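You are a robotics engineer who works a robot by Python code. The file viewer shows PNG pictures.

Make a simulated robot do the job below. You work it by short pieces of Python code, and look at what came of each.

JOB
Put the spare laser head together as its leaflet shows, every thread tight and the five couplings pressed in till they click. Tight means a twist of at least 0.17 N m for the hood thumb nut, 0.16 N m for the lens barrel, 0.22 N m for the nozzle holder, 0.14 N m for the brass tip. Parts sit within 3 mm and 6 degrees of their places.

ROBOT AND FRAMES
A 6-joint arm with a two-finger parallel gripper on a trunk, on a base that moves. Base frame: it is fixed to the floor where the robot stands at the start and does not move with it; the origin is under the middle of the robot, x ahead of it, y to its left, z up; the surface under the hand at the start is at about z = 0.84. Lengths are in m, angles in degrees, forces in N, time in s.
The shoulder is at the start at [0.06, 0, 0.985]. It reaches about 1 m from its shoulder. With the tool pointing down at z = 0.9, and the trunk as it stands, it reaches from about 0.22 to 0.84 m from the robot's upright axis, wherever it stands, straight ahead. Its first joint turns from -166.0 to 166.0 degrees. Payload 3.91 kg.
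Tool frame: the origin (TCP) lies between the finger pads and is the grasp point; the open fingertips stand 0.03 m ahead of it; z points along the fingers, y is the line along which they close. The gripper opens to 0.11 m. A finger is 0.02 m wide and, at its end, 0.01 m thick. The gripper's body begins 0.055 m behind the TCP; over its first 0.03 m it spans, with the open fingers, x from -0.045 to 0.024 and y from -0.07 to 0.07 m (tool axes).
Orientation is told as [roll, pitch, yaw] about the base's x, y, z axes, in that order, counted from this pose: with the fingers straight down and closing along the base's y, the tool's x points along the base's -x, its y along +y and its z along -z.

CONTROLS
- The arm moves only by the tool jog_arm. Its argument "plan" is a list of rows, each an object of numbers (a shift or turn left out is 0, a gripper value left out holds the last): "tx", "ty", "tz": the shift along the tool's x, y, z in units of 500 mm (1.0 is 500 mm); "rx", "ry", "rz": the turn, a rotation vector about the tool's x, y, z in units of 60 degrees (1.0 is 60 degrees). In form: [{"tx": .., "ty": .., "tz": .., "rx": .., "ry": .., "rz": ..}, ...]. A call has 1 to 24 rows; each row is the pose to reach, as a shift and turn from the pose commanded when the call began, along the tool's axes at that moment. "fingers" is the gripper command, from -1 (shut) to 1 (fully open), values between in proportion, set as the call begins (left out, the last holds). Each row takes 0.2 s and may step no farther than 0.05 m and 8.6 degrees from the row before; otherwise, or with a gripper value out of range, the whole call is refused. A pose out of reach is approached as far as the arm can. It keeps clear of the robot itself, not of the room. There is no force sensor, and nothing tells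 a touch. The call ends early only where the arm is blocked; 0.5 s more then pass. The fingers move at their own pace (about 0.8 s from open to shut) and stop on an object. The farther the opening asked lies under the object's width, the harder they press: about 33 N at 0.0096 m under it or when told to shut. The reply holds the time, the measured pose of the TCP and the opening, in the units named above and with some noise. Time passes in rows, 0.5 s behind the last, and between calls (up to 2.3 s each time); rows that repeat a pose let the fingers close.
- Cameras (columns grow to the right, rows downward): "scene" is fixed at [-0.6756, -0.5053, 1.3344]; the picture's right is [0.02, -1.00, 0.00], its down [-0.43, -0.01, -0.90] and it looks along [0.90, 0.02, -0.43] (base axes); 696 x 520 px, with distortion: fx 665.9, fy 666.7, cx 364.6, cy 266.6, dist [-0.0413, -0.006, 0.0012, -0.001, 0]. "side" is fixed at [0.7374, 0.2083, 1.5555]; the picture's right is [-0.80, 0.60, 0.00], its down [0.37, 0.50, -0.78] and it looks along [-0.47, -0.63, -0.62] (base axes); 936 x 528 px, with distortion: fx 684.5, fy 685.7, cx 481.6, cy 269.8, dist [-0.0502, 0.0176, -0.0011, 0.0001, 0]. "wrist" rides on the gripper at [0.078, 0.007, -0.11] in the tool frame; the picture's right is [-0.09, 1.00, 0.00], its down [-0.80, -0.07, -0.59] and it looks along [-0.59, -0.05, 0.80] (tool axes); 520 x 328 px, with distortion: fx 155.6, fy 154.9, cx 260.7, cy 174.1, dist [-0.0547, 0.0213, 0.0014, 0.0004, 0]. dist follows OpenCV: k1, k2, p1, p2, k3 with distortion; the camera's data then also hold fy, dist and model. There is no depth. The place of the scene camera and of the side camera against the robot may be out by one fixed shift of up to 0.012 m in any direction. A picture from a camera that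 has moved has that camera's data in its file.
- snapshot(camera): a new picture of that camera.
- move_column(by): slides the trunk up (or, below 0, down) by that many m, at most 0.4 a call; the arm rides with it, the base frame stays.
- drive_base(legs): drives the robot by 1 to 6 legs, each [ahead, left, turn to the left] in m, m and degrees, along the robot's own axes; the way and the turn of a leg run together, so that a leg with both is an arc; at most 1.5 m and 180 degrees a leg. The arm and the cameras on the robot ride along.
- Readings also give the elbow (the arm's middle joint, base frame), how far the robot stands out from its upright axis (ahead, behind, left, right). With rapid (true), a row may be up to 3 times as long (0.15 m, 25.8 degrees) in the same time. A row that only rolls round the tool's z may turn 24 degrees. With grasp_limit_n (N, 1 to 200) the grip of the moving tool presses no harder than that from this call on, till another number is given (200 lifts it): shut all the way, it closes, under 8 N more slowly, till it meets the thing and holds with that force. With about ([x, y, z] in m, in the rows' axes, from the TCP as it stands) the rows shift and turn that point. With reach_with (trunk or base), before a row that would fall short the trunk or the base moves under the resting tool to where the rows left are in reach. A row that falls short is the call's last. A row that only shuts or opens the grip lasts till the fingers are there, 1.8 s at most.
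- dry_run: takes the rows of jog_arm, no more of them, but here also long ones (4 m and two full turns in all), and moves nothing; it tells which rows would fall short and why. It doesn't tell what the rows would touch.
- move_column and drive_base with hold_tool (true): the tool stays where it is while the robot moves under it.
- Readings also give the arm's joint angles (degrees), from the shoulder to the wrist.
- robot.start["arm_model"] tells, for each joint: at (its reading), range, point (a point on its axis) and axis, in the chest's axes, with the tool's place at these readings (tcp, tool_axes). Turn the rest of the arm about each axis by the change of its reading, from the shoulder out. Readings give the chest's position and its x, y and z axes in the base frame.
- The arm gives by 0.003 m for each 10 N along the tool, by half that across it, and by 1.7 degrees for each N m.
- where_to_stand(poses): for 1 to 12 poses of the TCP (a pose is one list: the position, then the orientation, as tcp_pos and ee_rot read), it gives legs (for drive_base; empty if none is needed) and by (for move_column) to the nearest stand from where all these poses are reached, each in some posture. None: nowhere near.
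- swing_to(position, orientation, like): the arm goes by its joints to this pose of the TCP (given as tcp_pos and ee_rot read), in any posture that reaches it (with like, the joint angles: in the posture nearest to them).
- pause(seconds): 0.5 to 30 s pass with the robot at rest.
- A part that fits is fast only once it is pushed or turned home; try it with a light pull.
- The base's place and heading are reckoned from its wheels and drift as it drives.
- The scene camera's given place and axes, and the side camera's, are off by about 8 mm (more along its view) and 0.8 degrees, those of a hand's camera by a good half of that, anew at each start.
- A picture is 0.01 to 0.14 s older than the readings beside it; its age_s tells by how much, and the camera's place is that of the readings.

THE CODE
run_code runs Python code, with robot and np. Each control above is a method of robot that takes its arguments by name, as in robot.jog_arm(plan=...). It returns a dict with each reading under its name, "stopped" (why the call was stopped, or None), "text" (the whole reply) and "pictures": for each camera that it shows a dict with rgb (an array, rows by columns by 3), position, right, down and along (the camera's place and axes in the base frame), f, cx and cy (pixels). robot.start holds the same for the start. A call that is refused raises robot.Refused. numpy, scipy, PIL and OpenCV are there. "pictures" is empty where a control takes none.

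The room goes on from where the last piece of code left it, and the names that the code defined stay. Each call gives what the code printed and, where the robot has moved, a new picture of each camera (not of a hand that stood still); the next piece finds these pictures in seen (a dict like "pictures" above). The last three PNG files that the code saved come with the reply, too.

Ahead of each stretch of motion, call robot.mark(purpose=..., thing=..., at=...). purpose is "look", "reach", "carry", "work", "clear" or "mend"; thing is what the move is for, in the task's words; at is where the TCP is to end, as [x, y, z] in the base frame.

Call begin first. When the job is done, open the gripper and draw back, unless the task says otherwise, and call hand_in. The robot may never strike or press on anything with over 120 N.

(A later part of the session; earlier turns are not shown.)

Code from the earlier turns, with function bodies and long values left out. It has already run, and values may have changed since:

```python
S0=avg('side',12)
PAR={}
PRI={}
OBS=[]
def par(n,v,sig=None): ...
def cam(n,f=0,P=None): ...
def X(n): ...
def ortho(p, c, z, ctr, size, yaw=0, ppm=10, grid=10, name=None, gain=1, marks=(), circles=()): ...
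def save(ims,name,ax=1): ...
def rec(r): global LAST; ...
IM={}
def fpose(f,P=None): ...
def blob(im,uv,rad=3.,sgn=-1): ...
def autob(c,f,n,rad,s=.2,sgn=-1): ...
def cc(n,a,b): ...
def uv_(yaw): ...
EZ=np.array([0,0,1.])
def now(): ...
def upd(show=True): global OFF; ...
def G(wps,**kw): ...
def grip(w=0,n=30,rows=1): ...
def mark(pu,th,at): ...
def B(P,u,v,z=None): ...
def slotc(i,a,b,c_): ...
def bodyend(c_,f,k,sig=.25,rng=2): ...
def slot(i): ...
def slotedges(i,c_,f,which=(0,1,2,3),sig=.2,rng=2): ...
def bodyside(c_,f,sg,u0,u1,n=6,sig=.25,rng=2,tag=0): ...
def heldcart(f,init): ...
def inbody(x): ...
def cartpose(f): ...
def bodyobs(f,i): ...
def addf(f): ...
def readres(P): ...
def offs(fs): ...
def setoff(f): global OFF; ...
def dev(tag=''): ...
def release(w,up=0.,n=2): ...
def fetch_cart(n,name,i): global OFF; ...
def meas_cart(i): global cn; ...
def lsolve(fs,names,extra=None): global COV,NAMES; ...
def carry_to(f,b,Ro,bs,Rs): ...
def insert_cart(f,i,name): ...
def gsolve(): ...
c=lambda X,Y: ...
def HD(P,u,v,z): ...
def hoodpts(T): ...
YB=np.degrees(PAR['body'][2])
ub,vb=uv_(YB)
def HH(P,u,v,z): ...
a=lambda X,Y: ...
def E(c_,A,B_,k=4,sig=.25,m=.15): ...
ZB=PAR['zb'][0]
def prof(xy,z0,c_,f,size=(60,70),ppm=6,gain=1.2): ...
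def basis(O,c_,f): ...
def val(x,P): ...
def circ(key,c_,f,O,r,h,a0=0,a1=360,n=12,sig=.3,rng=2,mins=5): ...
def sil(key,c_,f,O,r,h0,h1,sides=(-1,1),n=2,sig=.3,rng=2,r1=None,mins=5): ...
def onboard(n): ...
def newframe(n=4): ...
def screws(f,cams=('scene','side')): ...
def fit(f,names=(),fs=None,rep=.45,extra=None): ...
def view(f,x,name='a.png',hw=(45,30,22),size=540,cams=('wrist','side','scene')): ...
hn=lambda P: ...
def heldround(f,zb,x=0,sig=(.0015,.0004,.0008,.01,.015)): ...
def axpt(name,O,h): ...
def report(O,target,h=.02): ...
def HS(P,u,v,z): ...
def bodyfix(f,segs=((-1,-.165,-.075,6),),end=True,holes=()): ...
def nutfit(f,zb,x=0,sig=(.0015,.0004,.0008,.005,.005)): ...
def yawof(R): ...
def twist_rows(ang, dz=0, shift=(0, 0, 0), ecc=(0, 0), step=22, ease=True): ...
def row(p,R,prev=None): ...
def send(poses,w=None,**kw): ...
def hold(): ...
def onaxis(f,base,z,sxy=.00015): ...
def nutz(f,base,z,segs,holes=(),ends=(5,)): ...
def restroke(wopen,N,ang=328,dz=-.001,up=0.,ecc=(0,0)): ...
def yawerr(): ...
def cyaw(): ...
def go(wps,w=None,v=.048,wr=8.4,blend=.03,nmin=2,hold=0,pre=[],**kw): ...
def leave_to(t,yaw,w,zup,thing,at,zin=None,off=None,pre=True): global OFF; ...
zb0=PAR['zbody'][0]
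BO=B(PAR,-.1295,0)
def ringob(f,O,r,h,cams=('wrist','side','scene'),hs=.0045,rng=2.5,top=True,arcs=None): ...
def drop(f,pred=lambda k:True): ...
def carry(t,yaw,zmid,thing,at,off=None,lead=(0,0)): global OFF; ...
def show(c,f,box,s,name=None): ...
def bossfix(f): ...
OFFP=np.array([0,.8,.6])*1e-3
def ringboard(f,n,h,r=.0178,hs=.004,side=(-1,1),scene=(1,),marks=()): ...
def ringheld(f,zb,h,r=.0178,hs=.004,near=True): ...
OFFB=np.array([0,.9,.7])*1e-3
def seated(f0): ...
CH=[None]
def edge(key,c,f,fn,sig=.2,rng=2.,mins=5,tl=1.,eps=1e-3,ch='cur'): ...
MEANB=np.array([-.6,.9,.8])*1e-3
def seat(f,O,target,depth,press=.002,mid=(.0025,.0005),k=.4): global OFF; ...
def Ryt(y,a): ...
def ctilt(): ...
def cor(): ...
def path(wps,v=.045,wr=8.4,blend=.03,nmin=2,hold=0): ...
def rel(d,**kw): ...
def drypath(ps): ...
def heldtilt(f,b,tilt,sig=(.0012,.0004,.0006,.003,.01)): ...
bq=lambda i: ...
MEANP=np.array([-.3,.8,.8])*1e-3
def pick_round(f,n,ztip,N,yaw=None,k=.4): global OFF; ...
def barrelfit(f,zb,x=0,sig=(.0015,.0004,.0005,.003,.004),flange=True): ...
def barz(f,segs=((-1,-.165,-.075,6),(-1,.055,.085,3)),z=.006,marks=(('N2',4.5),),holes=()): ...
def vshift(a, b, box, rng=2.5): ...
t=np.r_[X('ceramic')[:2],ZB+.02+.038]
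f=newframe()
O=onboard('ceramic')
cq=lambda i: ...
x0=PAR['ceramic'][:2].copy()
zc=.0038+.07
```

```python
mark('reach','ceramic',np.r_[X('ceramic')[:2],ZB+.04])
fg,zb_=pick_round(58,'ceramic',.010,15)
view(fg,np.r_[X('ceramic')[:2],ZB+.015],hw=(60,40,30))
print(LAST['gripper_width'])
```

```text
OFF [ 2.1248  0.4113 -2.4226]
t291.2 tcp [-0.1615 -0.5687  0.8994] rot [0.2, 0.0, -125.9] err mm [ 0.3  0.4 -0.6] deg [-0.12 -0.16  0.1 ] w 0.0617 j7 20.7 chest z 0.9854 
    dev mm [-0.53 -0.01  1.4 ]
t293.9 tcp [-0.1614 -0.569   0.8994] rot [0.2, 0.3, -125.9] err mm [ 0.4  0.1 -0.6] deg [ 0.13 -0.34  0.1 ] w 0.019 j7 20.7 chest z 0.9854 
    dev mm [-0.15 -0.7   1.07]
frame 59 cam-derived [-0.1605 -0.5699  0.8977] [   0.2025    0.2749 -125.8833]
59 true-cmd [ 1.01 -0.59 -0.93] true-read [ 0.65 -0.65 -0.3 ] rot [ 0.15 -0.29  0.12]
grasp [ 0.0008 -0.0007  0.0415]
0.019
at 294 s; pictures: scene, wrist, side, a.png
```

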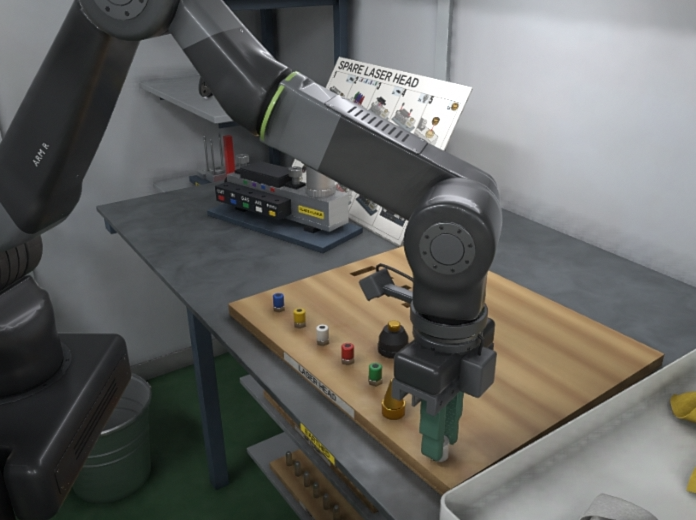

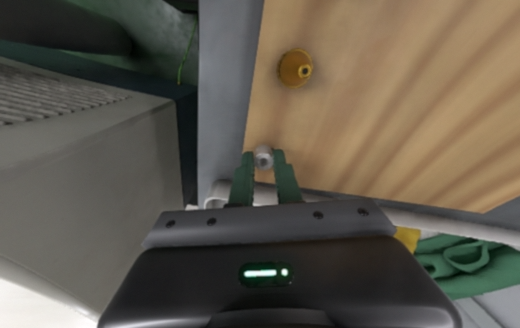

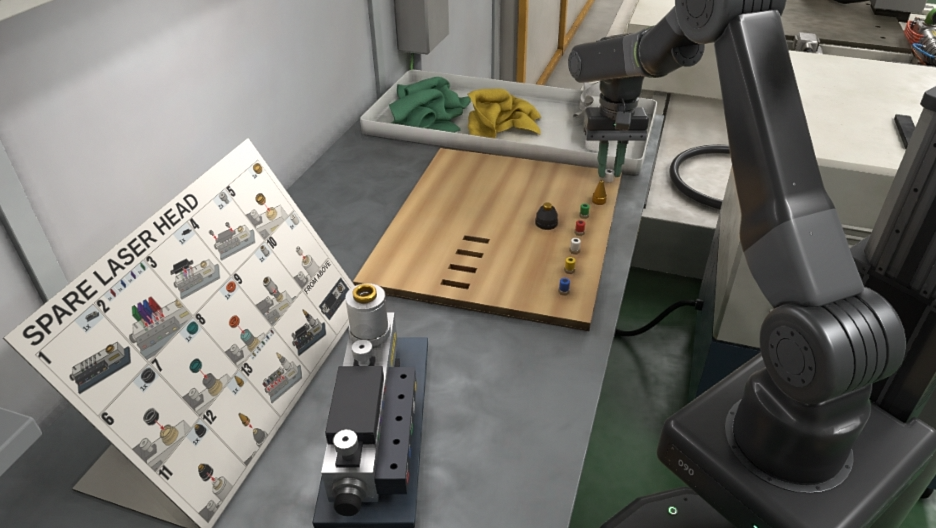

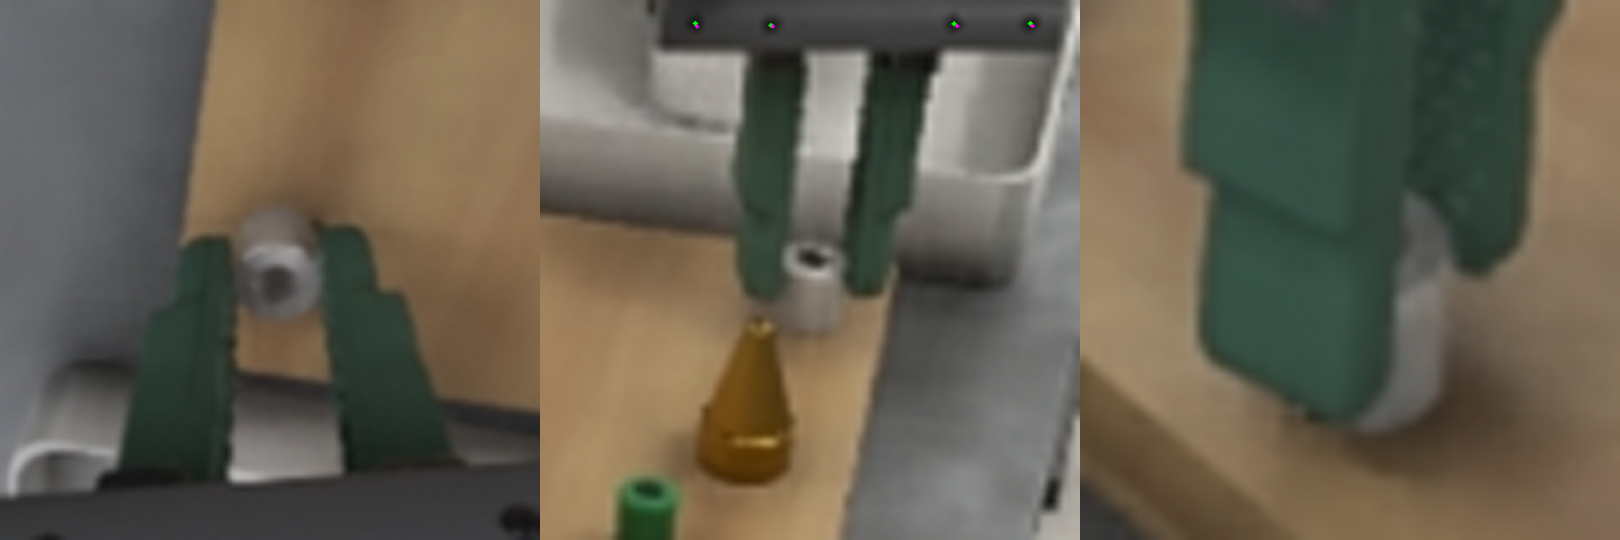

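```python
CO=BO+ub*(-.0003)+vb*.0003; CO=np.r_[CO[:2],zb0+.0738]
zc=zb_[2]
t=CO+[0,0,zc+.0045]
carry(t,-126,1.065,'ceramic',CO+[0,0,zc-.007],off=MEANB.copy(),lead=(.05,.03))
f=newframe(); screws(f); 
try: bossfix(f)
except Exception as e: print('bossfix',e)
fit(f)
view(f,CO+[0,0,.008],hw=(50,30,22))
```

```text
t298.8 tcp [ 0.4537 -0.4059  1.0393] rot [0.0, 0.0, -125.9] err mm [-1.6  1.8  1.9] deg [0.  0.  0.1] w 0.019 j7 86.8 chest z 0.9846 
    dev mm [-0.81  1.9  -0.36]
frame 60 cam-derived [ 0.4537 -0.4044  1.0362] [   0.1515    0.0441 -126.008 ]
h_y [-0.42 -0.13] h_w [-0.41 -0.28] N1 [-0.46 -0.37]   out side s+1 [-0.6615 -0.8412]
60 true-cmd [-1.04  1.73  0.21] true-read [ 0.52 -0.06 -1.65] rot [-0.04 -0.07  0.04]
at 299 s; pictures: scene, wrist, side, a.png
```

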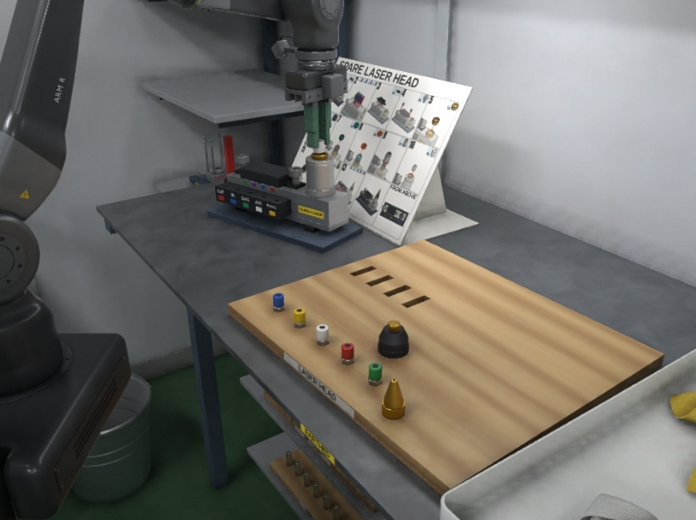

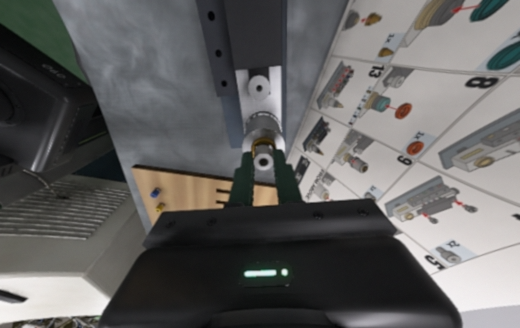

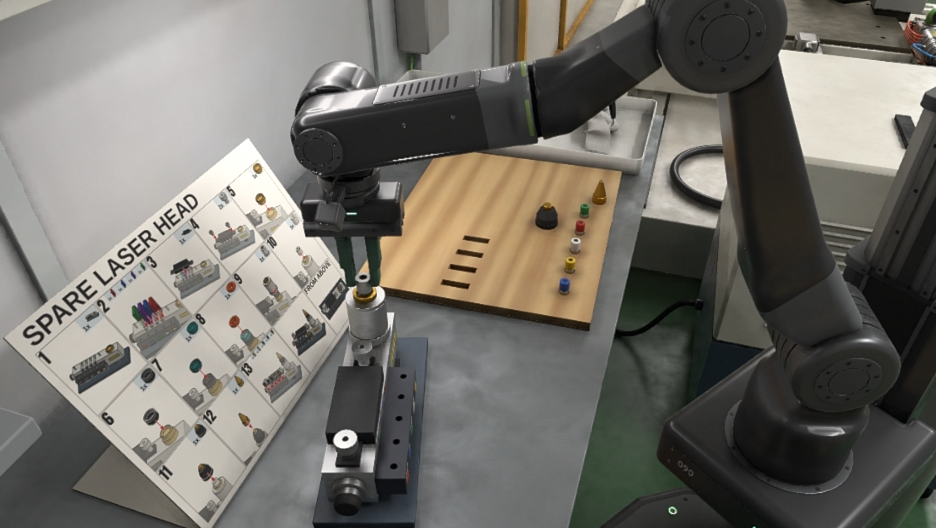

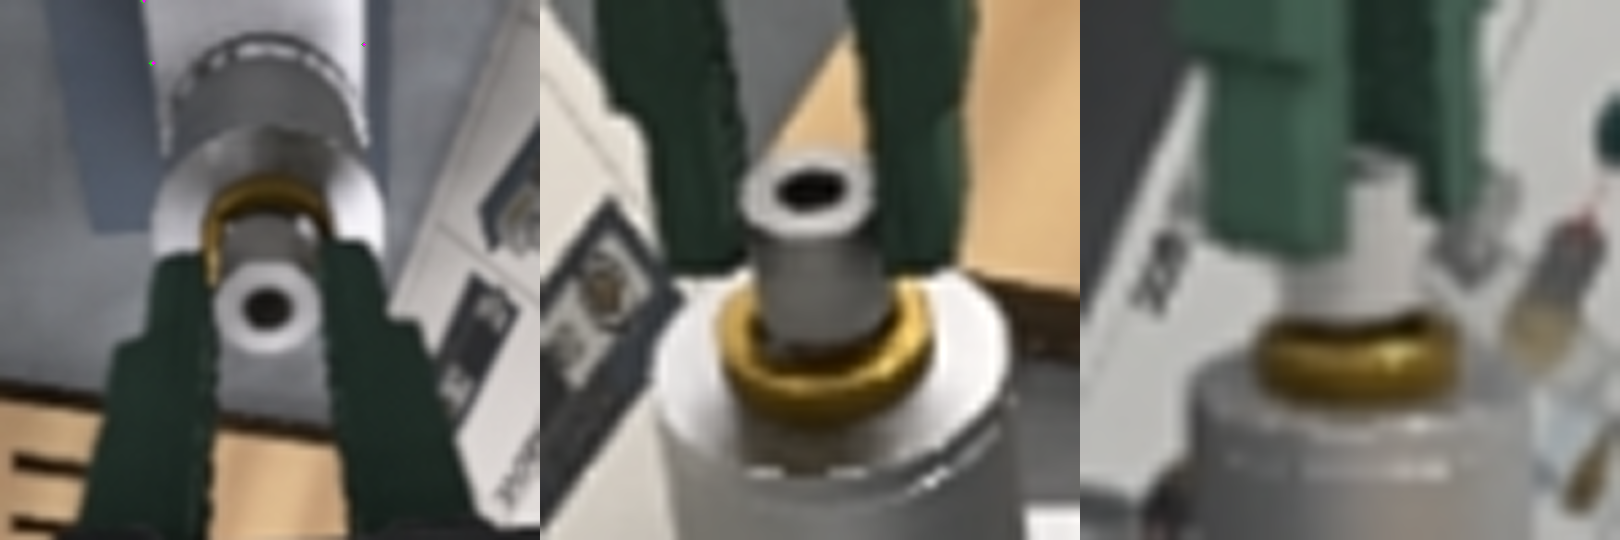

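```python
O=heldround(f,zc,x=zb_[0])
par('cer_r',[.010,.0195,.0045],np.array([.0004,.0005,.0005]))
rr=lambda P:P['cer_r'][0]; hh=lambda P:P['cer_r'][1]; ri=lambda P:P['cer_r'][2]
par('col',[CO[0],CO[1],CO[2],.0145,.0248,zb0+.0666],np.array([.0004,.0004,.0006,.0004,.0003,.0006]))
OC=lambda P:(P['col'][:3],EZ); OB=lambda P:(np.r_[P['col'][:2],P['col'][5]],EZ); rc=lambda P:P['col'][3]; rb=lambda P:P['col'][4]
circ('cer_top','wrist',f,O,rr,hh,-60,60,5,.25); circ('cer_top2','wrist',f,O,rr,hh,130,230,5,.25)
circ('cer_bore','wrist',f,O,ri,hh,0,360,8,.25,1.5)
circ('cer_bore','side',f,O,ri,hh,0,360,8,.3,1.5)
circ('cer_top','side',f,O,rr,hh,-70,70,5,.3,1.5)
sil('cer','side',f,O,rr,.003,.008)
sil('cer','scene',f,O,rr,.002,.008,sides=(-1,1))
CH[0]=(1,0,-1)
for c_ in('side','scene'):
    sil('col',c_,f,OC,rc,-.005,-.002)
circ('colb','side',f,OC,rc,-.0072,-70,70,7,.3)
circ('colb','scene',f,OC,rc,-.0072,-60,60,5,.3)
circ('colb','wrist',f,OC,rc,-.0072,-50,50,5,.3)
CH[0]=None
sil('bar','side',f,OB,rb,-.025,-.006,n=3); sil('bar','scene',f,OB,rb,-.025,-.006,n=3)
fit(f,['hr%d'%f,'cer_r','col'])
print(PAR['cer_r'],PAR['col'],PAR['hr%d'%f], inbody(PAR['col'][:3])-inbody(CO))
report(O,PAR['col'][:3])
view(f,CO+[0,0,.008],hw=(40,26,18))
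```

```text
('cer_top', 'side', 60) 5 mean 0.24 rms 0.56
   (('cer', 1), 'side', 60) 2 mean -0.48 rms 0.63
   (('cer', 1), 'scene', 60) 2 mean -0.52 rms 0.84
   ('colb', 'side', 60) 5 mean 0.79 rms 1.06
   (('bar', -1), 'side', 60) 3 mean -0.12 rms 0.54
   (('bar', -1), 'scene', 60) 3 mean -0.17 rms 0.49
  out side s+1 [-0.6275 -0.9853]
60 true-cmd [-1.13  1.65  0.31] true-read [ 0.42 -0.14 -1.55] rot [-0.04 -0.08  0.03]
[0.0099 0.0194 0.0046] [ 0.4547 -0.4069  0.993   0.0142  0.0245  0.9851] [ 0.0004 -0.0003  0.0417  0.0107 -0.0032] [-0.0778 -0.1077  0.7194]
bottom [0.8201 1.2713 3.1118] tilt deg (u,v) [ 0.17 -0.53]
at 299 s; pictures: a.png
```

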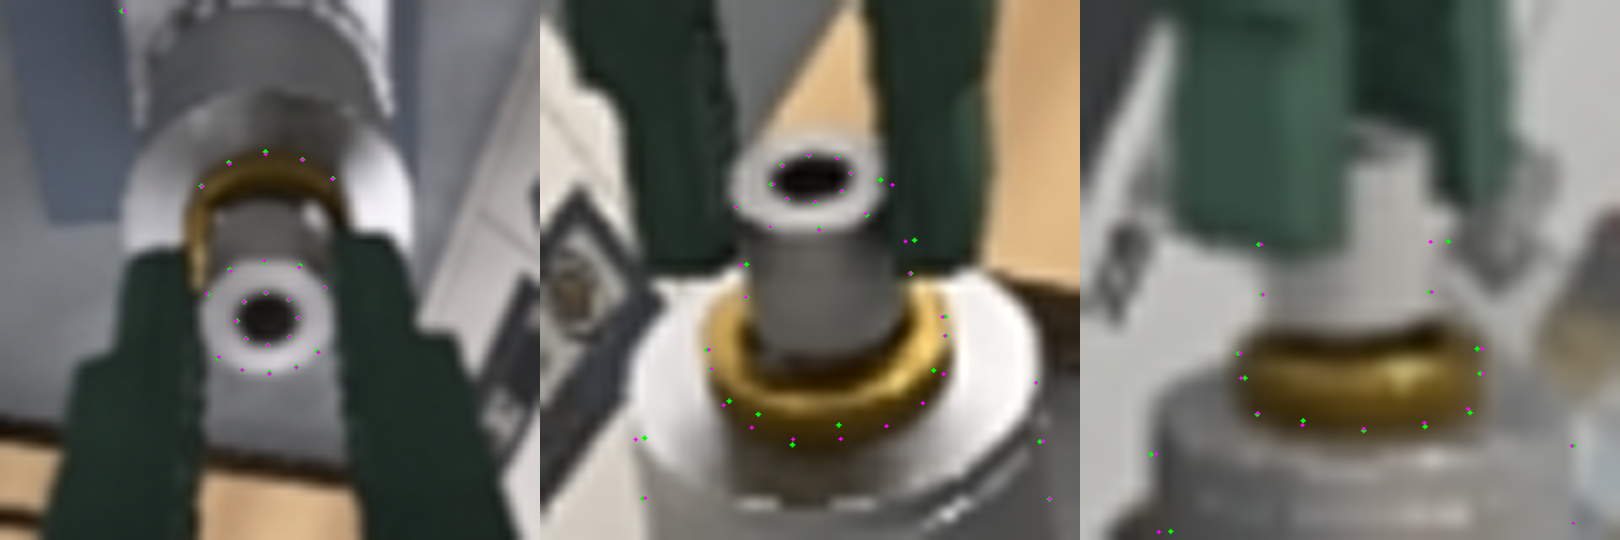

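```python
CO=np.r_[PAR['col'][:2],zb0+.0738]
mark('carry','ceramic',CO+[0,0,zc-.007])
f0=f
seat(f,O,CO,.007,press=.0012)
f,e=seated(f0)
view(f,CO+[0,0,.005],hw=(40,26,18))
```

```text
OFF [-1.1344  1.654   0.3097]
t300.2 tcp [ 0.4539 -0.4063  1.0261] rot [0.0, 0.0, -125.9] err mm [-1.7  2.5  0.7] deg [0.  0.  0.1] w 0.019 j7 86.6 chest z 0.9846 
    dev mm [-0.5   0.76  0.13]
frame 61 cam-derived [ 0.4541 -0.4076  1.0254] [  -0.0005    0.0411 -125.9388]
h_y [-0.28 -0.44] h_w [-0.35 -0.49] N1 [-0.51 -0.97]   out side s-1 [-0.2439  0.654 ]
  out side s-2 [-0.1649  0.6549]
61 true-cmd [-1.48  1.23  0.86] true-read [ 0.2  -1.27  0.18] rot [0.03 0.01 0.09]
part bottom [-0.8034  0.6563 66.1523]
at 300 s; pictures: scene, wrist, side, a.png
```

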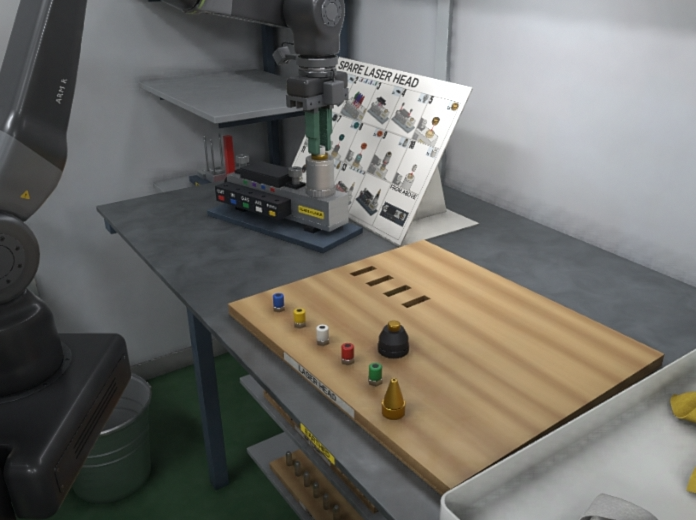

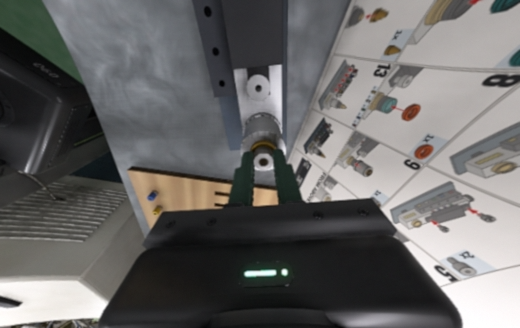

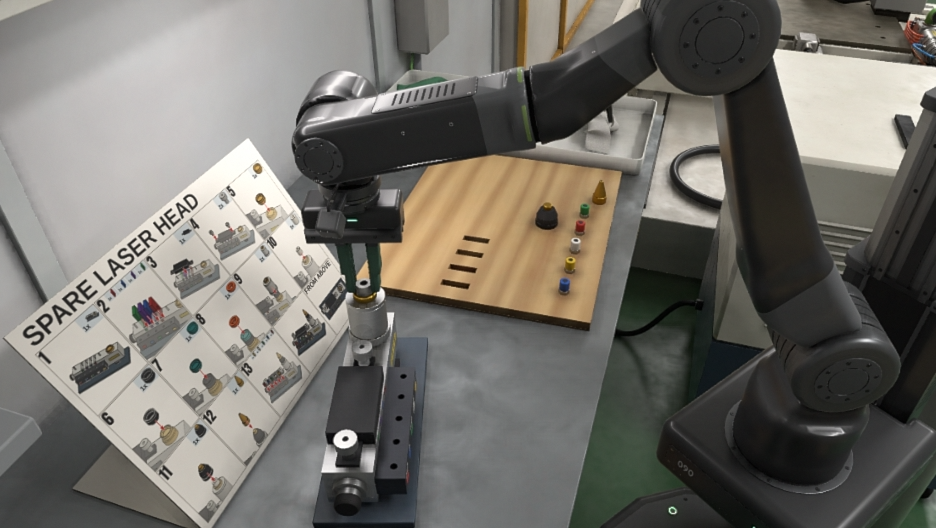

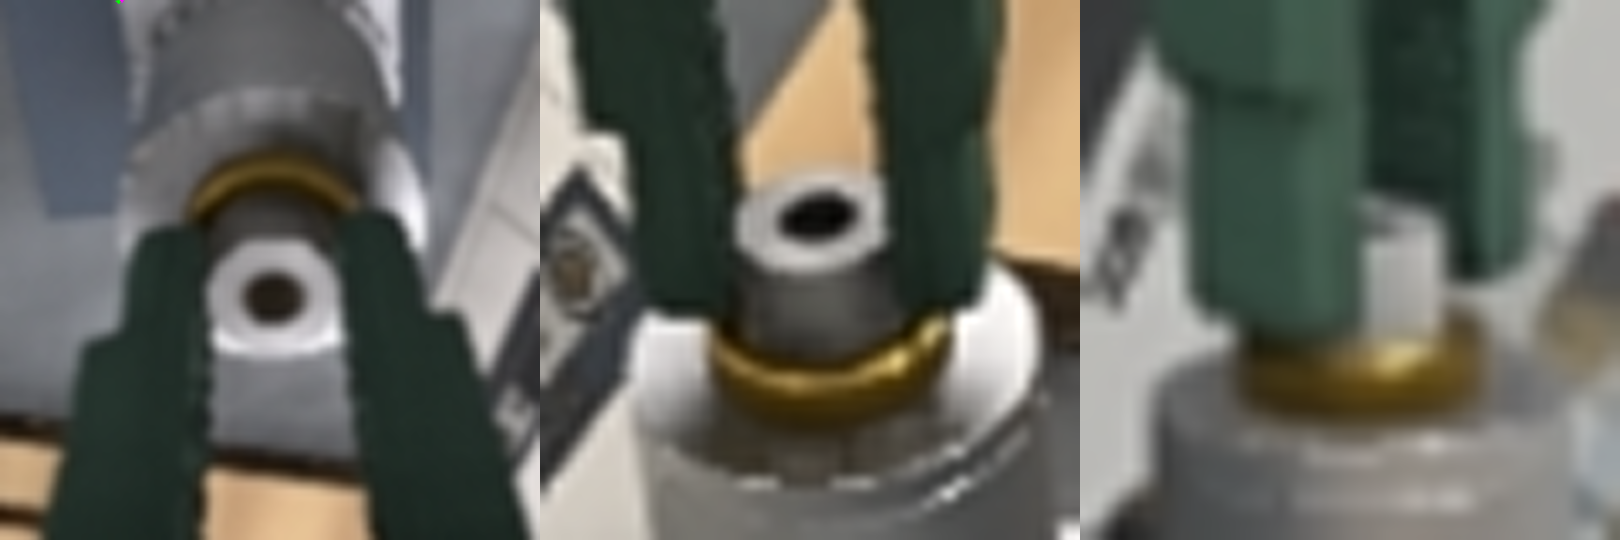

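```python
for c_ in('side','scene'): print(c_,cam(c_,f).proj(np.r_[X('holder')[:2],ZB+.039]))
t=np.r_[X('holder')[:2],ZB+.055]
leave_to(t,-10,.066,1.062,'nozzle holder',np.r_[X('holder')[:2],ZB+.034],off=MEANP.copy())
f=newframe(); screws(f); fit(f)
view(f,np.r_[X('holder')[:2],ZB+.02],hw=(60,40,36))
```

```text
side [547.2269 204.5313]
scene [393.884  322.9562]
t305.8 tcp [ 0.0349 -0.5294  0.9107] rot [0.1, -0.1, -10.2] err mm [-1.   0.2 -1.1] deg [ 0.08 -0.12 -0.2 ] w 0.0665 j7 -75.4 chest z 0.9857 
    dev mm [-1.01 -0.66 -1.81]
frame 62 cam-derived [ 0.0349 -0.5296  0.9107] [  0.3314  -0.0662 -10.1695]
  out side bs-2 [-0.8995  0.5588]
62 true-cmd [-1.14 -0.31  0.4 ] true-read [-0.14 -0.53  1.51] rot [ 0.17 -0.12 -0.16]
at 306 s; pictures: scene, wrist, side, a.png
```

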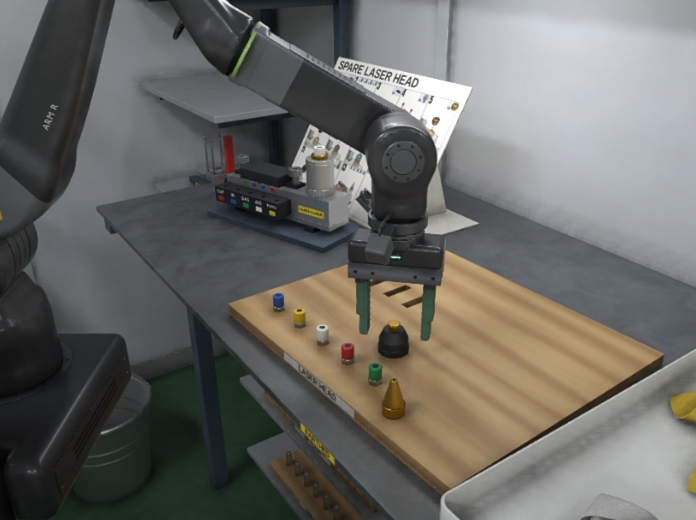

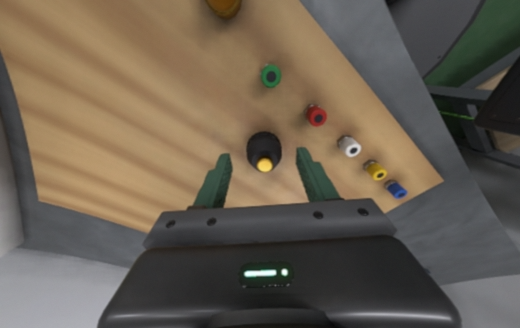

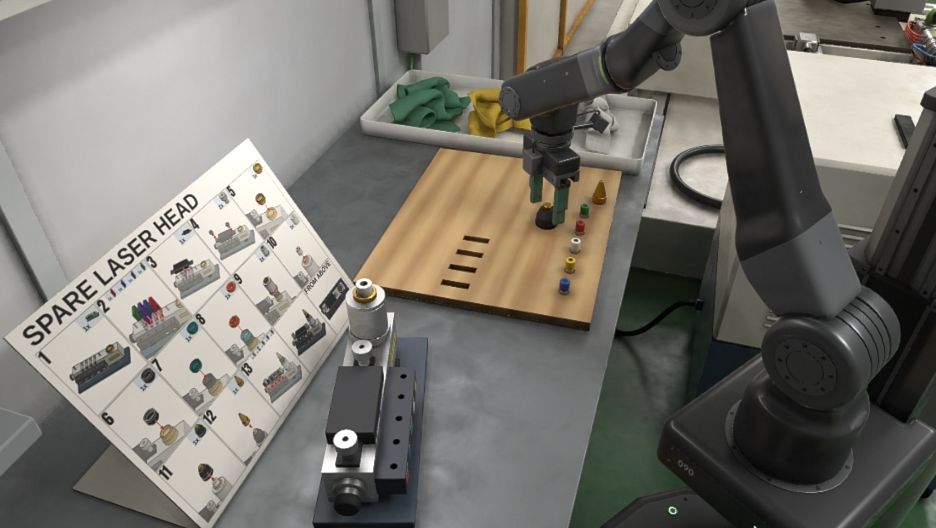

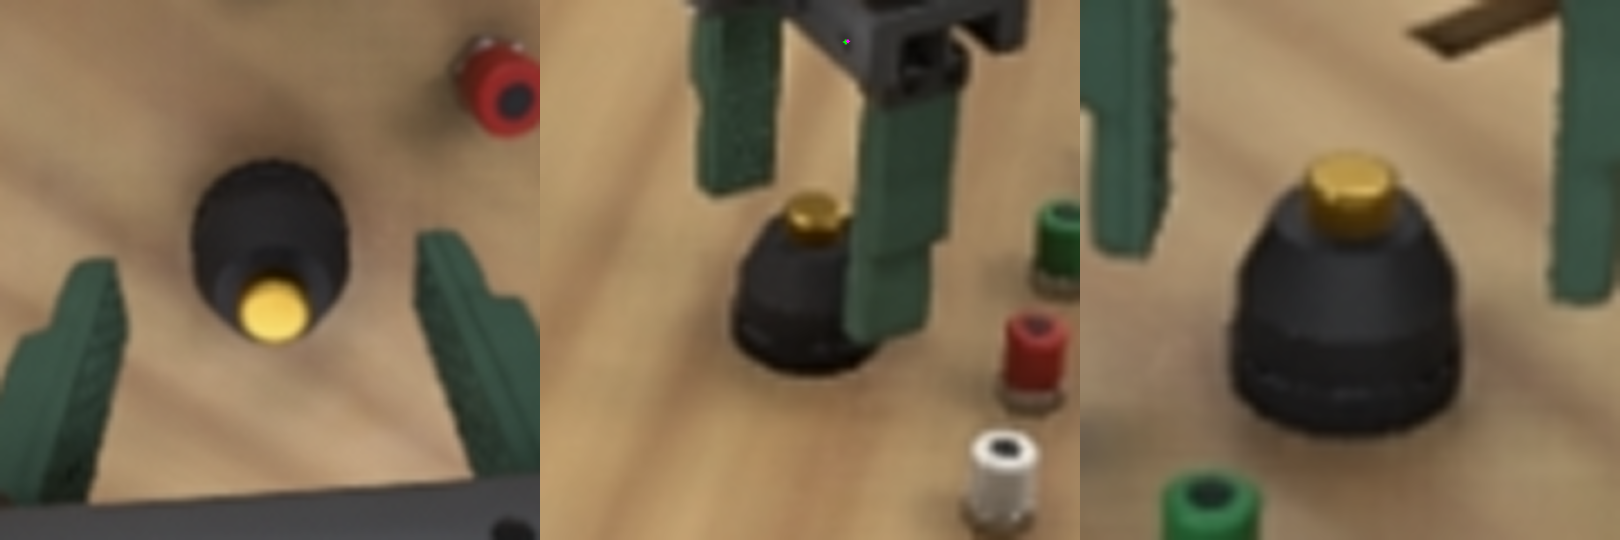

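```python
O=onboard('holder')
par('hol_r',[.0195,.0072,.039],np.array([.0005,.0005,.001]))
r0=lambda P:P['hol_r'][0]; rs=lambda P:P['hol_r'][1]; hs=lambda P:P['hol_r'][2]
circ('h_b','wrist',f,O,r0,.0008,-70,70,8,.25)
circ('h_s','wrist',f,O,rs,hs,0,360,8,.25,1.5)
circ('h_b','scene',f,O,r0,.0008,-70,70,8,.3)
sil('h','scene',f,O,r0,.002,.006)
circ('h_b','side',f,O,r0,.0008,-70,20,6,.3)
CH[0]=(1,0,-1); sil('hs','scene',f,O,rs,.032,.037); CH[0]=None
print(PAR['holder'], PRI.get('holder'))
fit(f,['holder','hol_r'])
print(PAR['holder'],PAR['hol_r'])
a=view(f,np.r_[X('holder')[:2],ZB+.02],hw=(40,26,26))
save([prof(X('holder'),ZB+.02,'scene',f,(60,60),9,2.),prof(PAR['col'],zb0+.07,'scene',f,(60,60),9,1.3),prof(PAR['col'],zb0+.07,'side',f,(60,60),9,1.1)],'b.png')
```

```text
[ 0.0356 -0.5288  0.8967] (array([ 0.0475, -0.5233,  0.9076]), array([0.5, 0.5, 0.5]))
  out side bs-2 [-0.8934  0.6273]
62 true-cmd [-1.02 -0.12  0.4 ] true-read [-0.03 -0.34  1.51] rot [ 0.19 -0.12 -0.16]
[ 0.0347 -0.5285  0.9076] [0.02   0.0071 0.0383]
at 306 s; pictures: a.png, b.png
```

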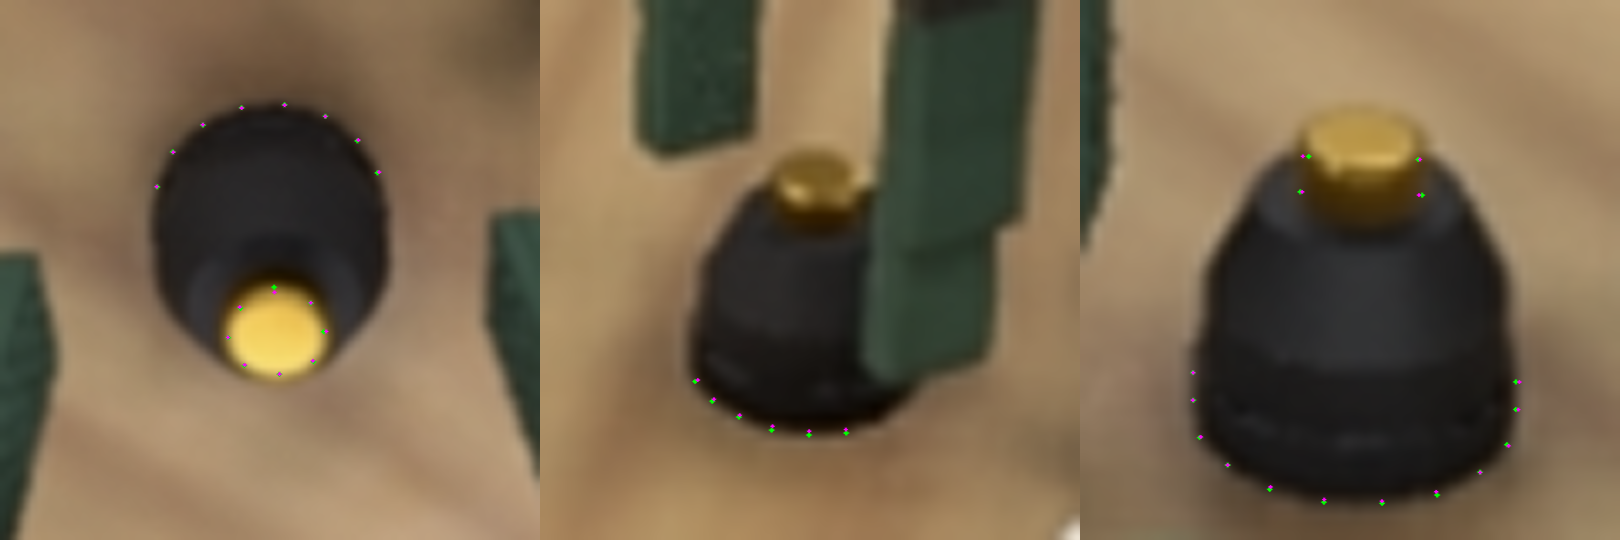

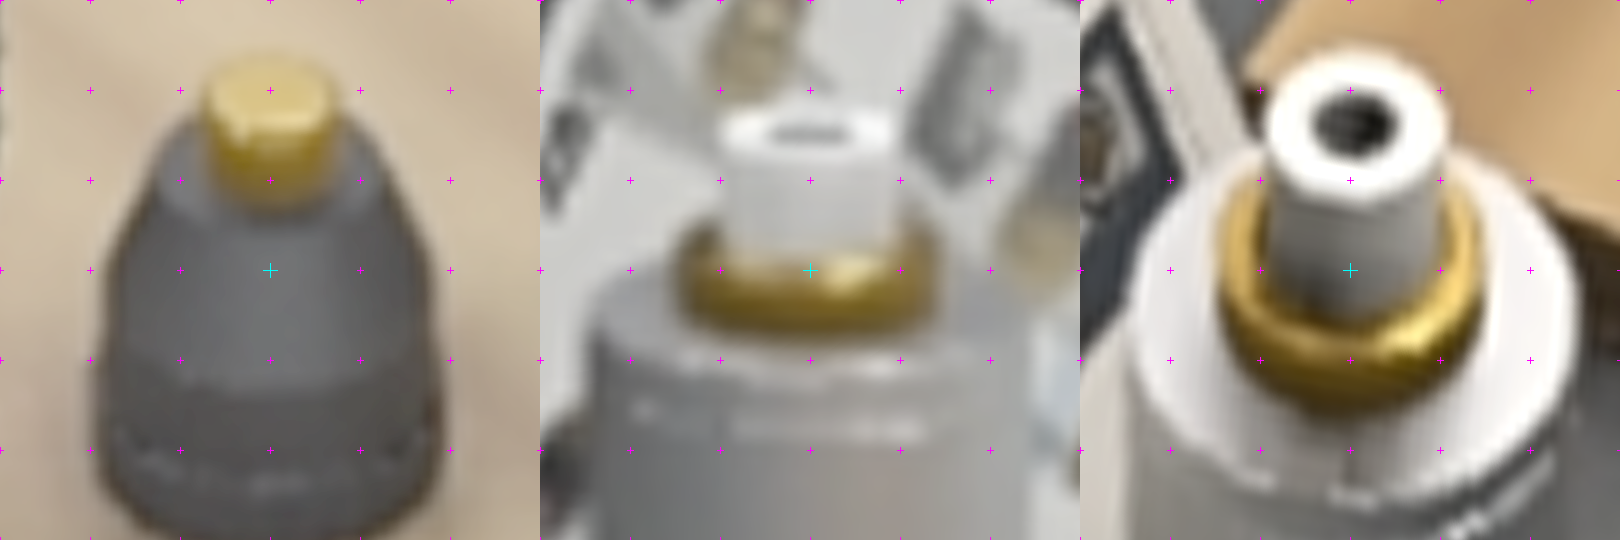

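```python
PAR['holder'][2]=ZB+.0383
mark('reach','nozzle holder',np.r_[X('holder')[:2],ZB+.033])
fg,zb_=pick_round(f,'holder',.003,22)
view(fg,np.r_[X('holder')[:2],ZB+.02],hw=(50,30,30))
```

```text
OFF [-1.0231 -0.1167  0.3985]
t306.7 tcp [ 0.0338 -0.5284  0.8926] rot [0.1, -0.1, -10.2] err mm [-1.7  0.3  2.4] deg [ 0.08 -0.12 -0.2 ] w 0.0665 j7 -75.4 chest z 0.9857 
    dev mm [-0.19  0.44  0.95]
t308.4 tcp [ 0.0341 -0.5275  0.8924] rot [0.1, -0.2, -10.2] err mm [-1.4  1.2  2.2] deg [ 0.06 -0.21 -0.2 ] w 0.0389 j7 -75.7 chest z 0.9857 
    dev mm [-0.33  1.12  0.47]
frame 63 cam-derived [ 0.0353 -0.5273  0.8895] [  0.4032  -0.1899 -10.2192]
  out side bs-2 [ 1.2756 -0.2726]
63 true-cmd [-0.47  0.86  1.09] true-read [ 0.9  -0.37 -1.1 ] rot [ 0.2  -0.24 -0.18]
grasp [ 0.0003 -0.0008  0.0337]
at 308 s; pictures: scene, wrist, side, a.png
```

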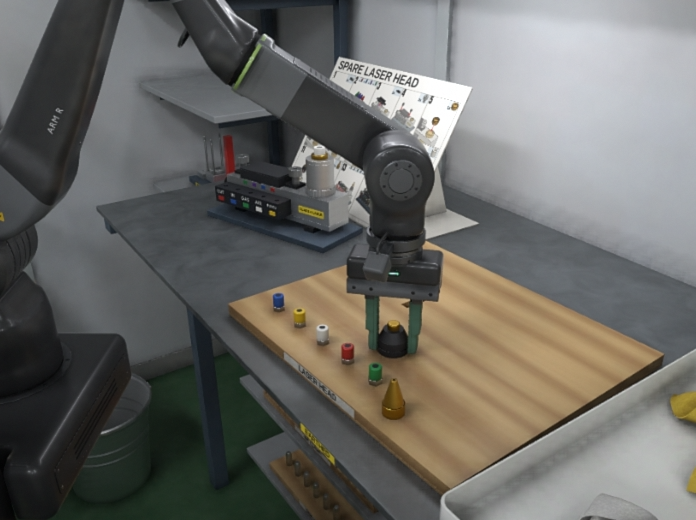

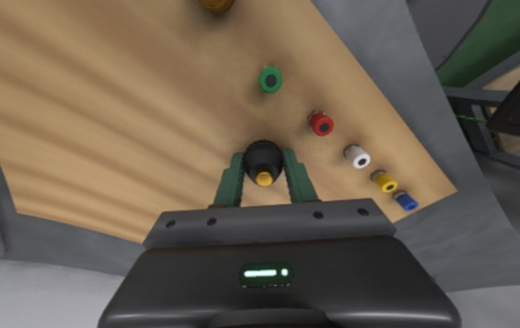

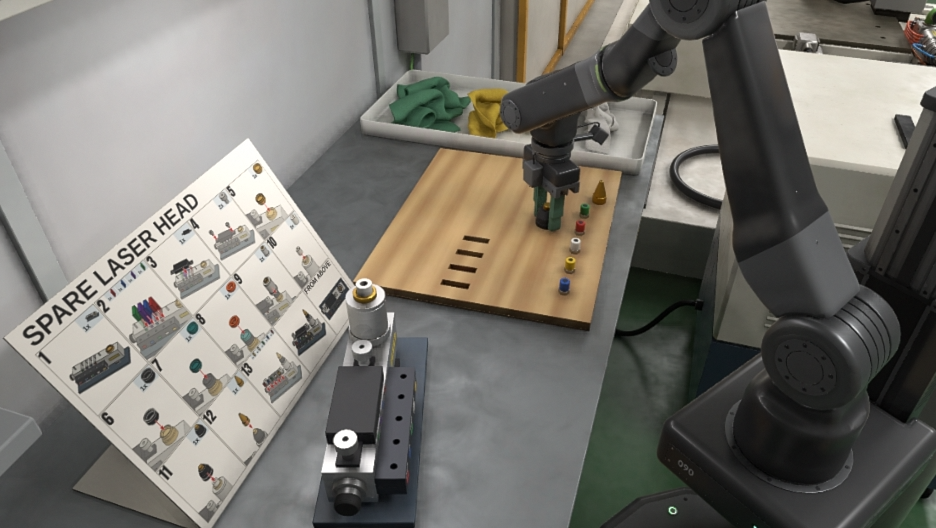

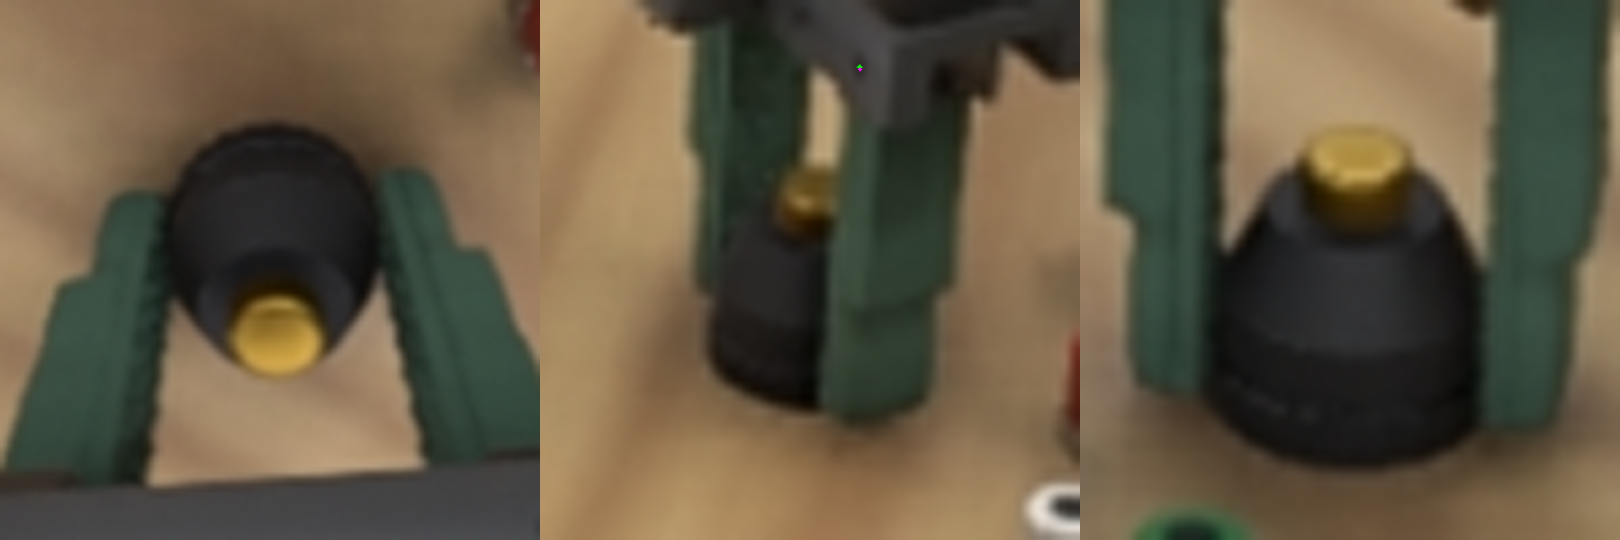

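```python
zc=zb_[2]
t=CO+[0,0,zc+.006]
carry(t,125,1.07,'nozzle holder',CO+[0,0,zc-.003],off=np.array([-.001,.0012,.0006]),lead=(.06,.02))
f=newframe(); screws(f)
try: bodyfix(f,segs=((-1,-.165,-.075,6),(-1,.055,.085,3)))
except Exception as e: print('bodyfix',e)
fit(f)
view(f,CO+[0,0,.012],hw=(60,34,24))
```

```text
t313.2 tcp [ 0.4555 -0.4057  1.0324] rot [-0.1, 0.0, 125.0] err mm [-0.2  2.4  1.1] deg [ 0.06 -0.08  0.  ] w 0.0389 j7 -164.1 chest z 0.9847 
    dev mm [ 1.6   1.53 -0.43]
frame 64 cam-derived [ 0.4567 -0.4046  1.0304] [ -0.0596  -0.0315 124.8763]
  out scene bs-2 [ 1.0636 -0.3378]
  out side bs+2 [-1.6822  0.2302]
64 true-cmd [ 0.23  1.4  -0.44] true-read [ 0.43 -1.02 -1.51] rot [ 0.04 -0.1  -0.04]
at 313 s; pictures: scene, wrist, side, a.png
```

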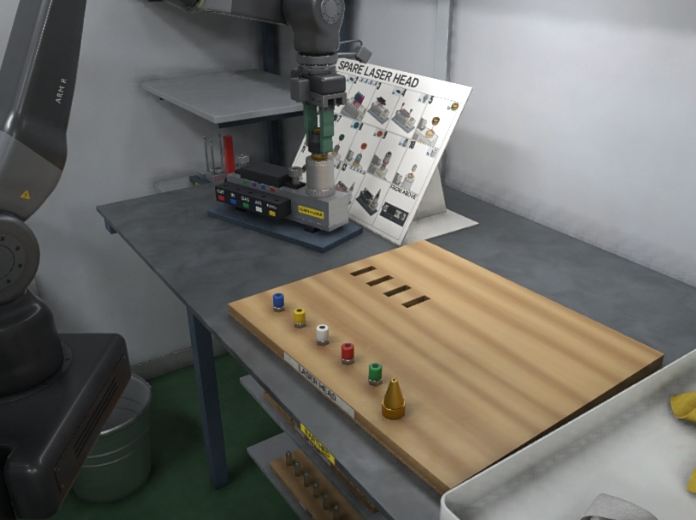

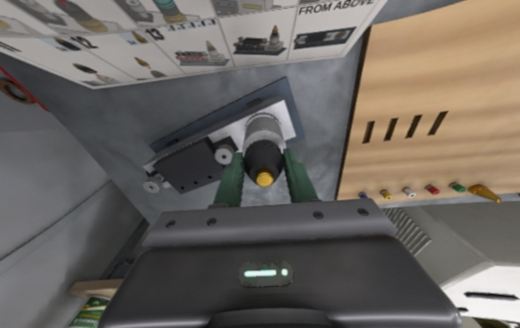

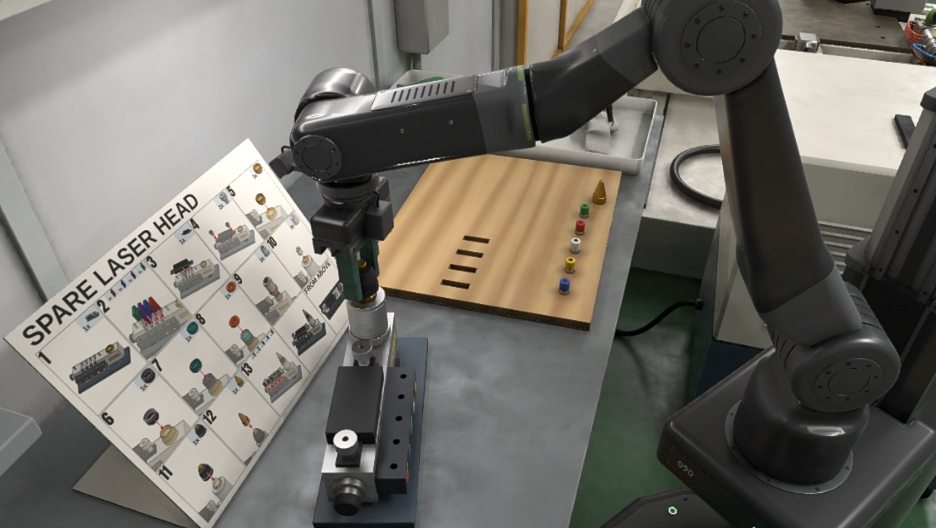

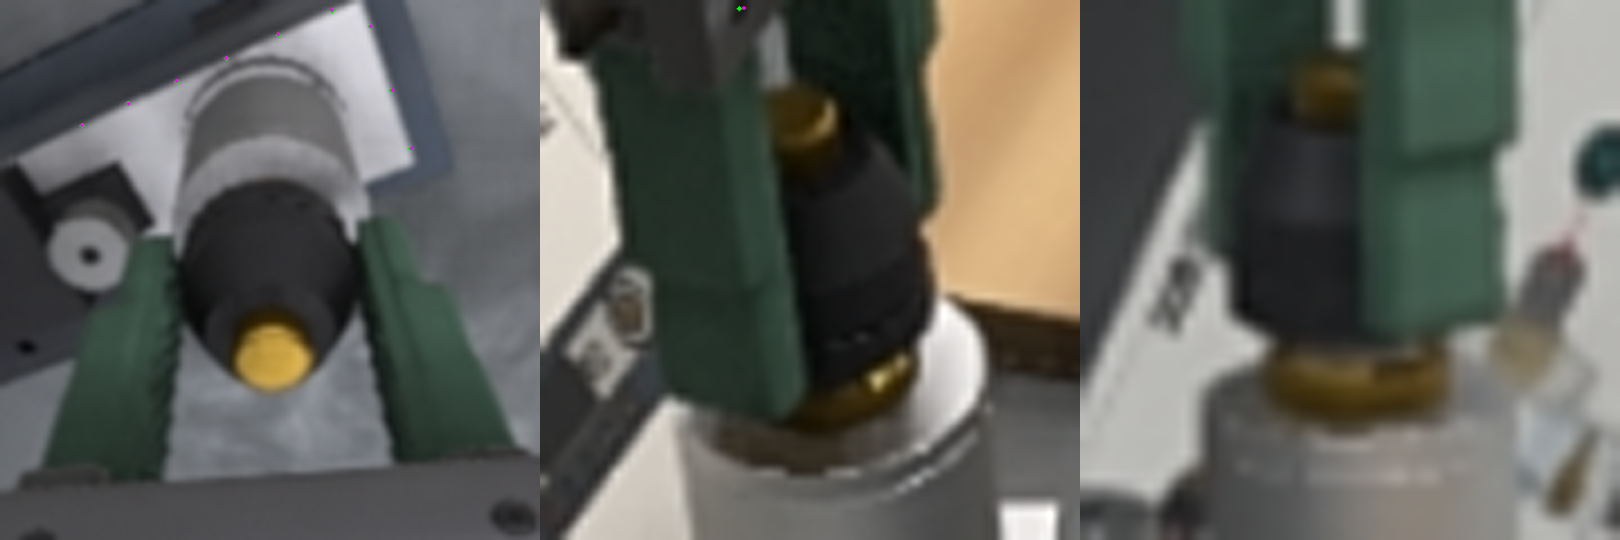

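```python
O=heldround(f,zc,x=zb_[0])
PRI['hol_r']=(PAR['hol_r'].copy(),np.array([.0002,.0002,.0003]))
circ('h_b','wrist',f,O,r0,.0008,-55,55,7,.25)
circ('h_s','wrist',f,O,rs,hs,0,360,8,.25,1.5)
sil('h','scene',f,O,r0,.002,.006,sides=(-1,))
circ('h_b','scene',f,O,r0,.0008,-75,-10,4,.3,1.5)
sil('h','side',f,O,r0,.002,.006,sides=(1,))
CH[0]=(1,0,-1); sil('hs','scene',f,O,rs,.032,.037,sides=(-1,)); sil('hs','side',f,O,rs,.032,.037,sides=(1,)); CH[0]=None
circ('bar_t','wrist',f,OB,rb,-.0005,-60,60,6,.3,1.5)
fit(f,['hr%d'%f,'hol_r'])
print(PAR['hr%d'%f],PAR['hol_r']); report(O,CO)
view(f,CO+[0,0,.015],hw=(45,28,20))
save([prof(CO,zb0+.085,'scene',f,(70,70),8,1.5),prof(CO,zb0+.085,'side',f,(70,70),8,1.6)],'b.png')
```

```text
('bar_t', 'wrist', 64) 6 mean -0.47 rms 0.65
  out scene bs-2 [ 0.9264 -0.3797]
  out side bs+2 [-1.5223  0.2376]
  out side bs-2 [ 0.7044 -0.0731]
64 true-cmd [ 0.16  1.61 -0.35] true-read [ 0.36 -0.81 -1.41] rot [ 0.03 -0.12 -0.06]
[ 0.0001 -0.0001  0.034   0.0058  0.0127] [0.0199 0.0073 0.0383]
bottom [ 1.1397 -0.9069  4.7683] tilt deg (u,v) [-0.17  0.87]
at 313 s; pictures: a.png, b.png
```

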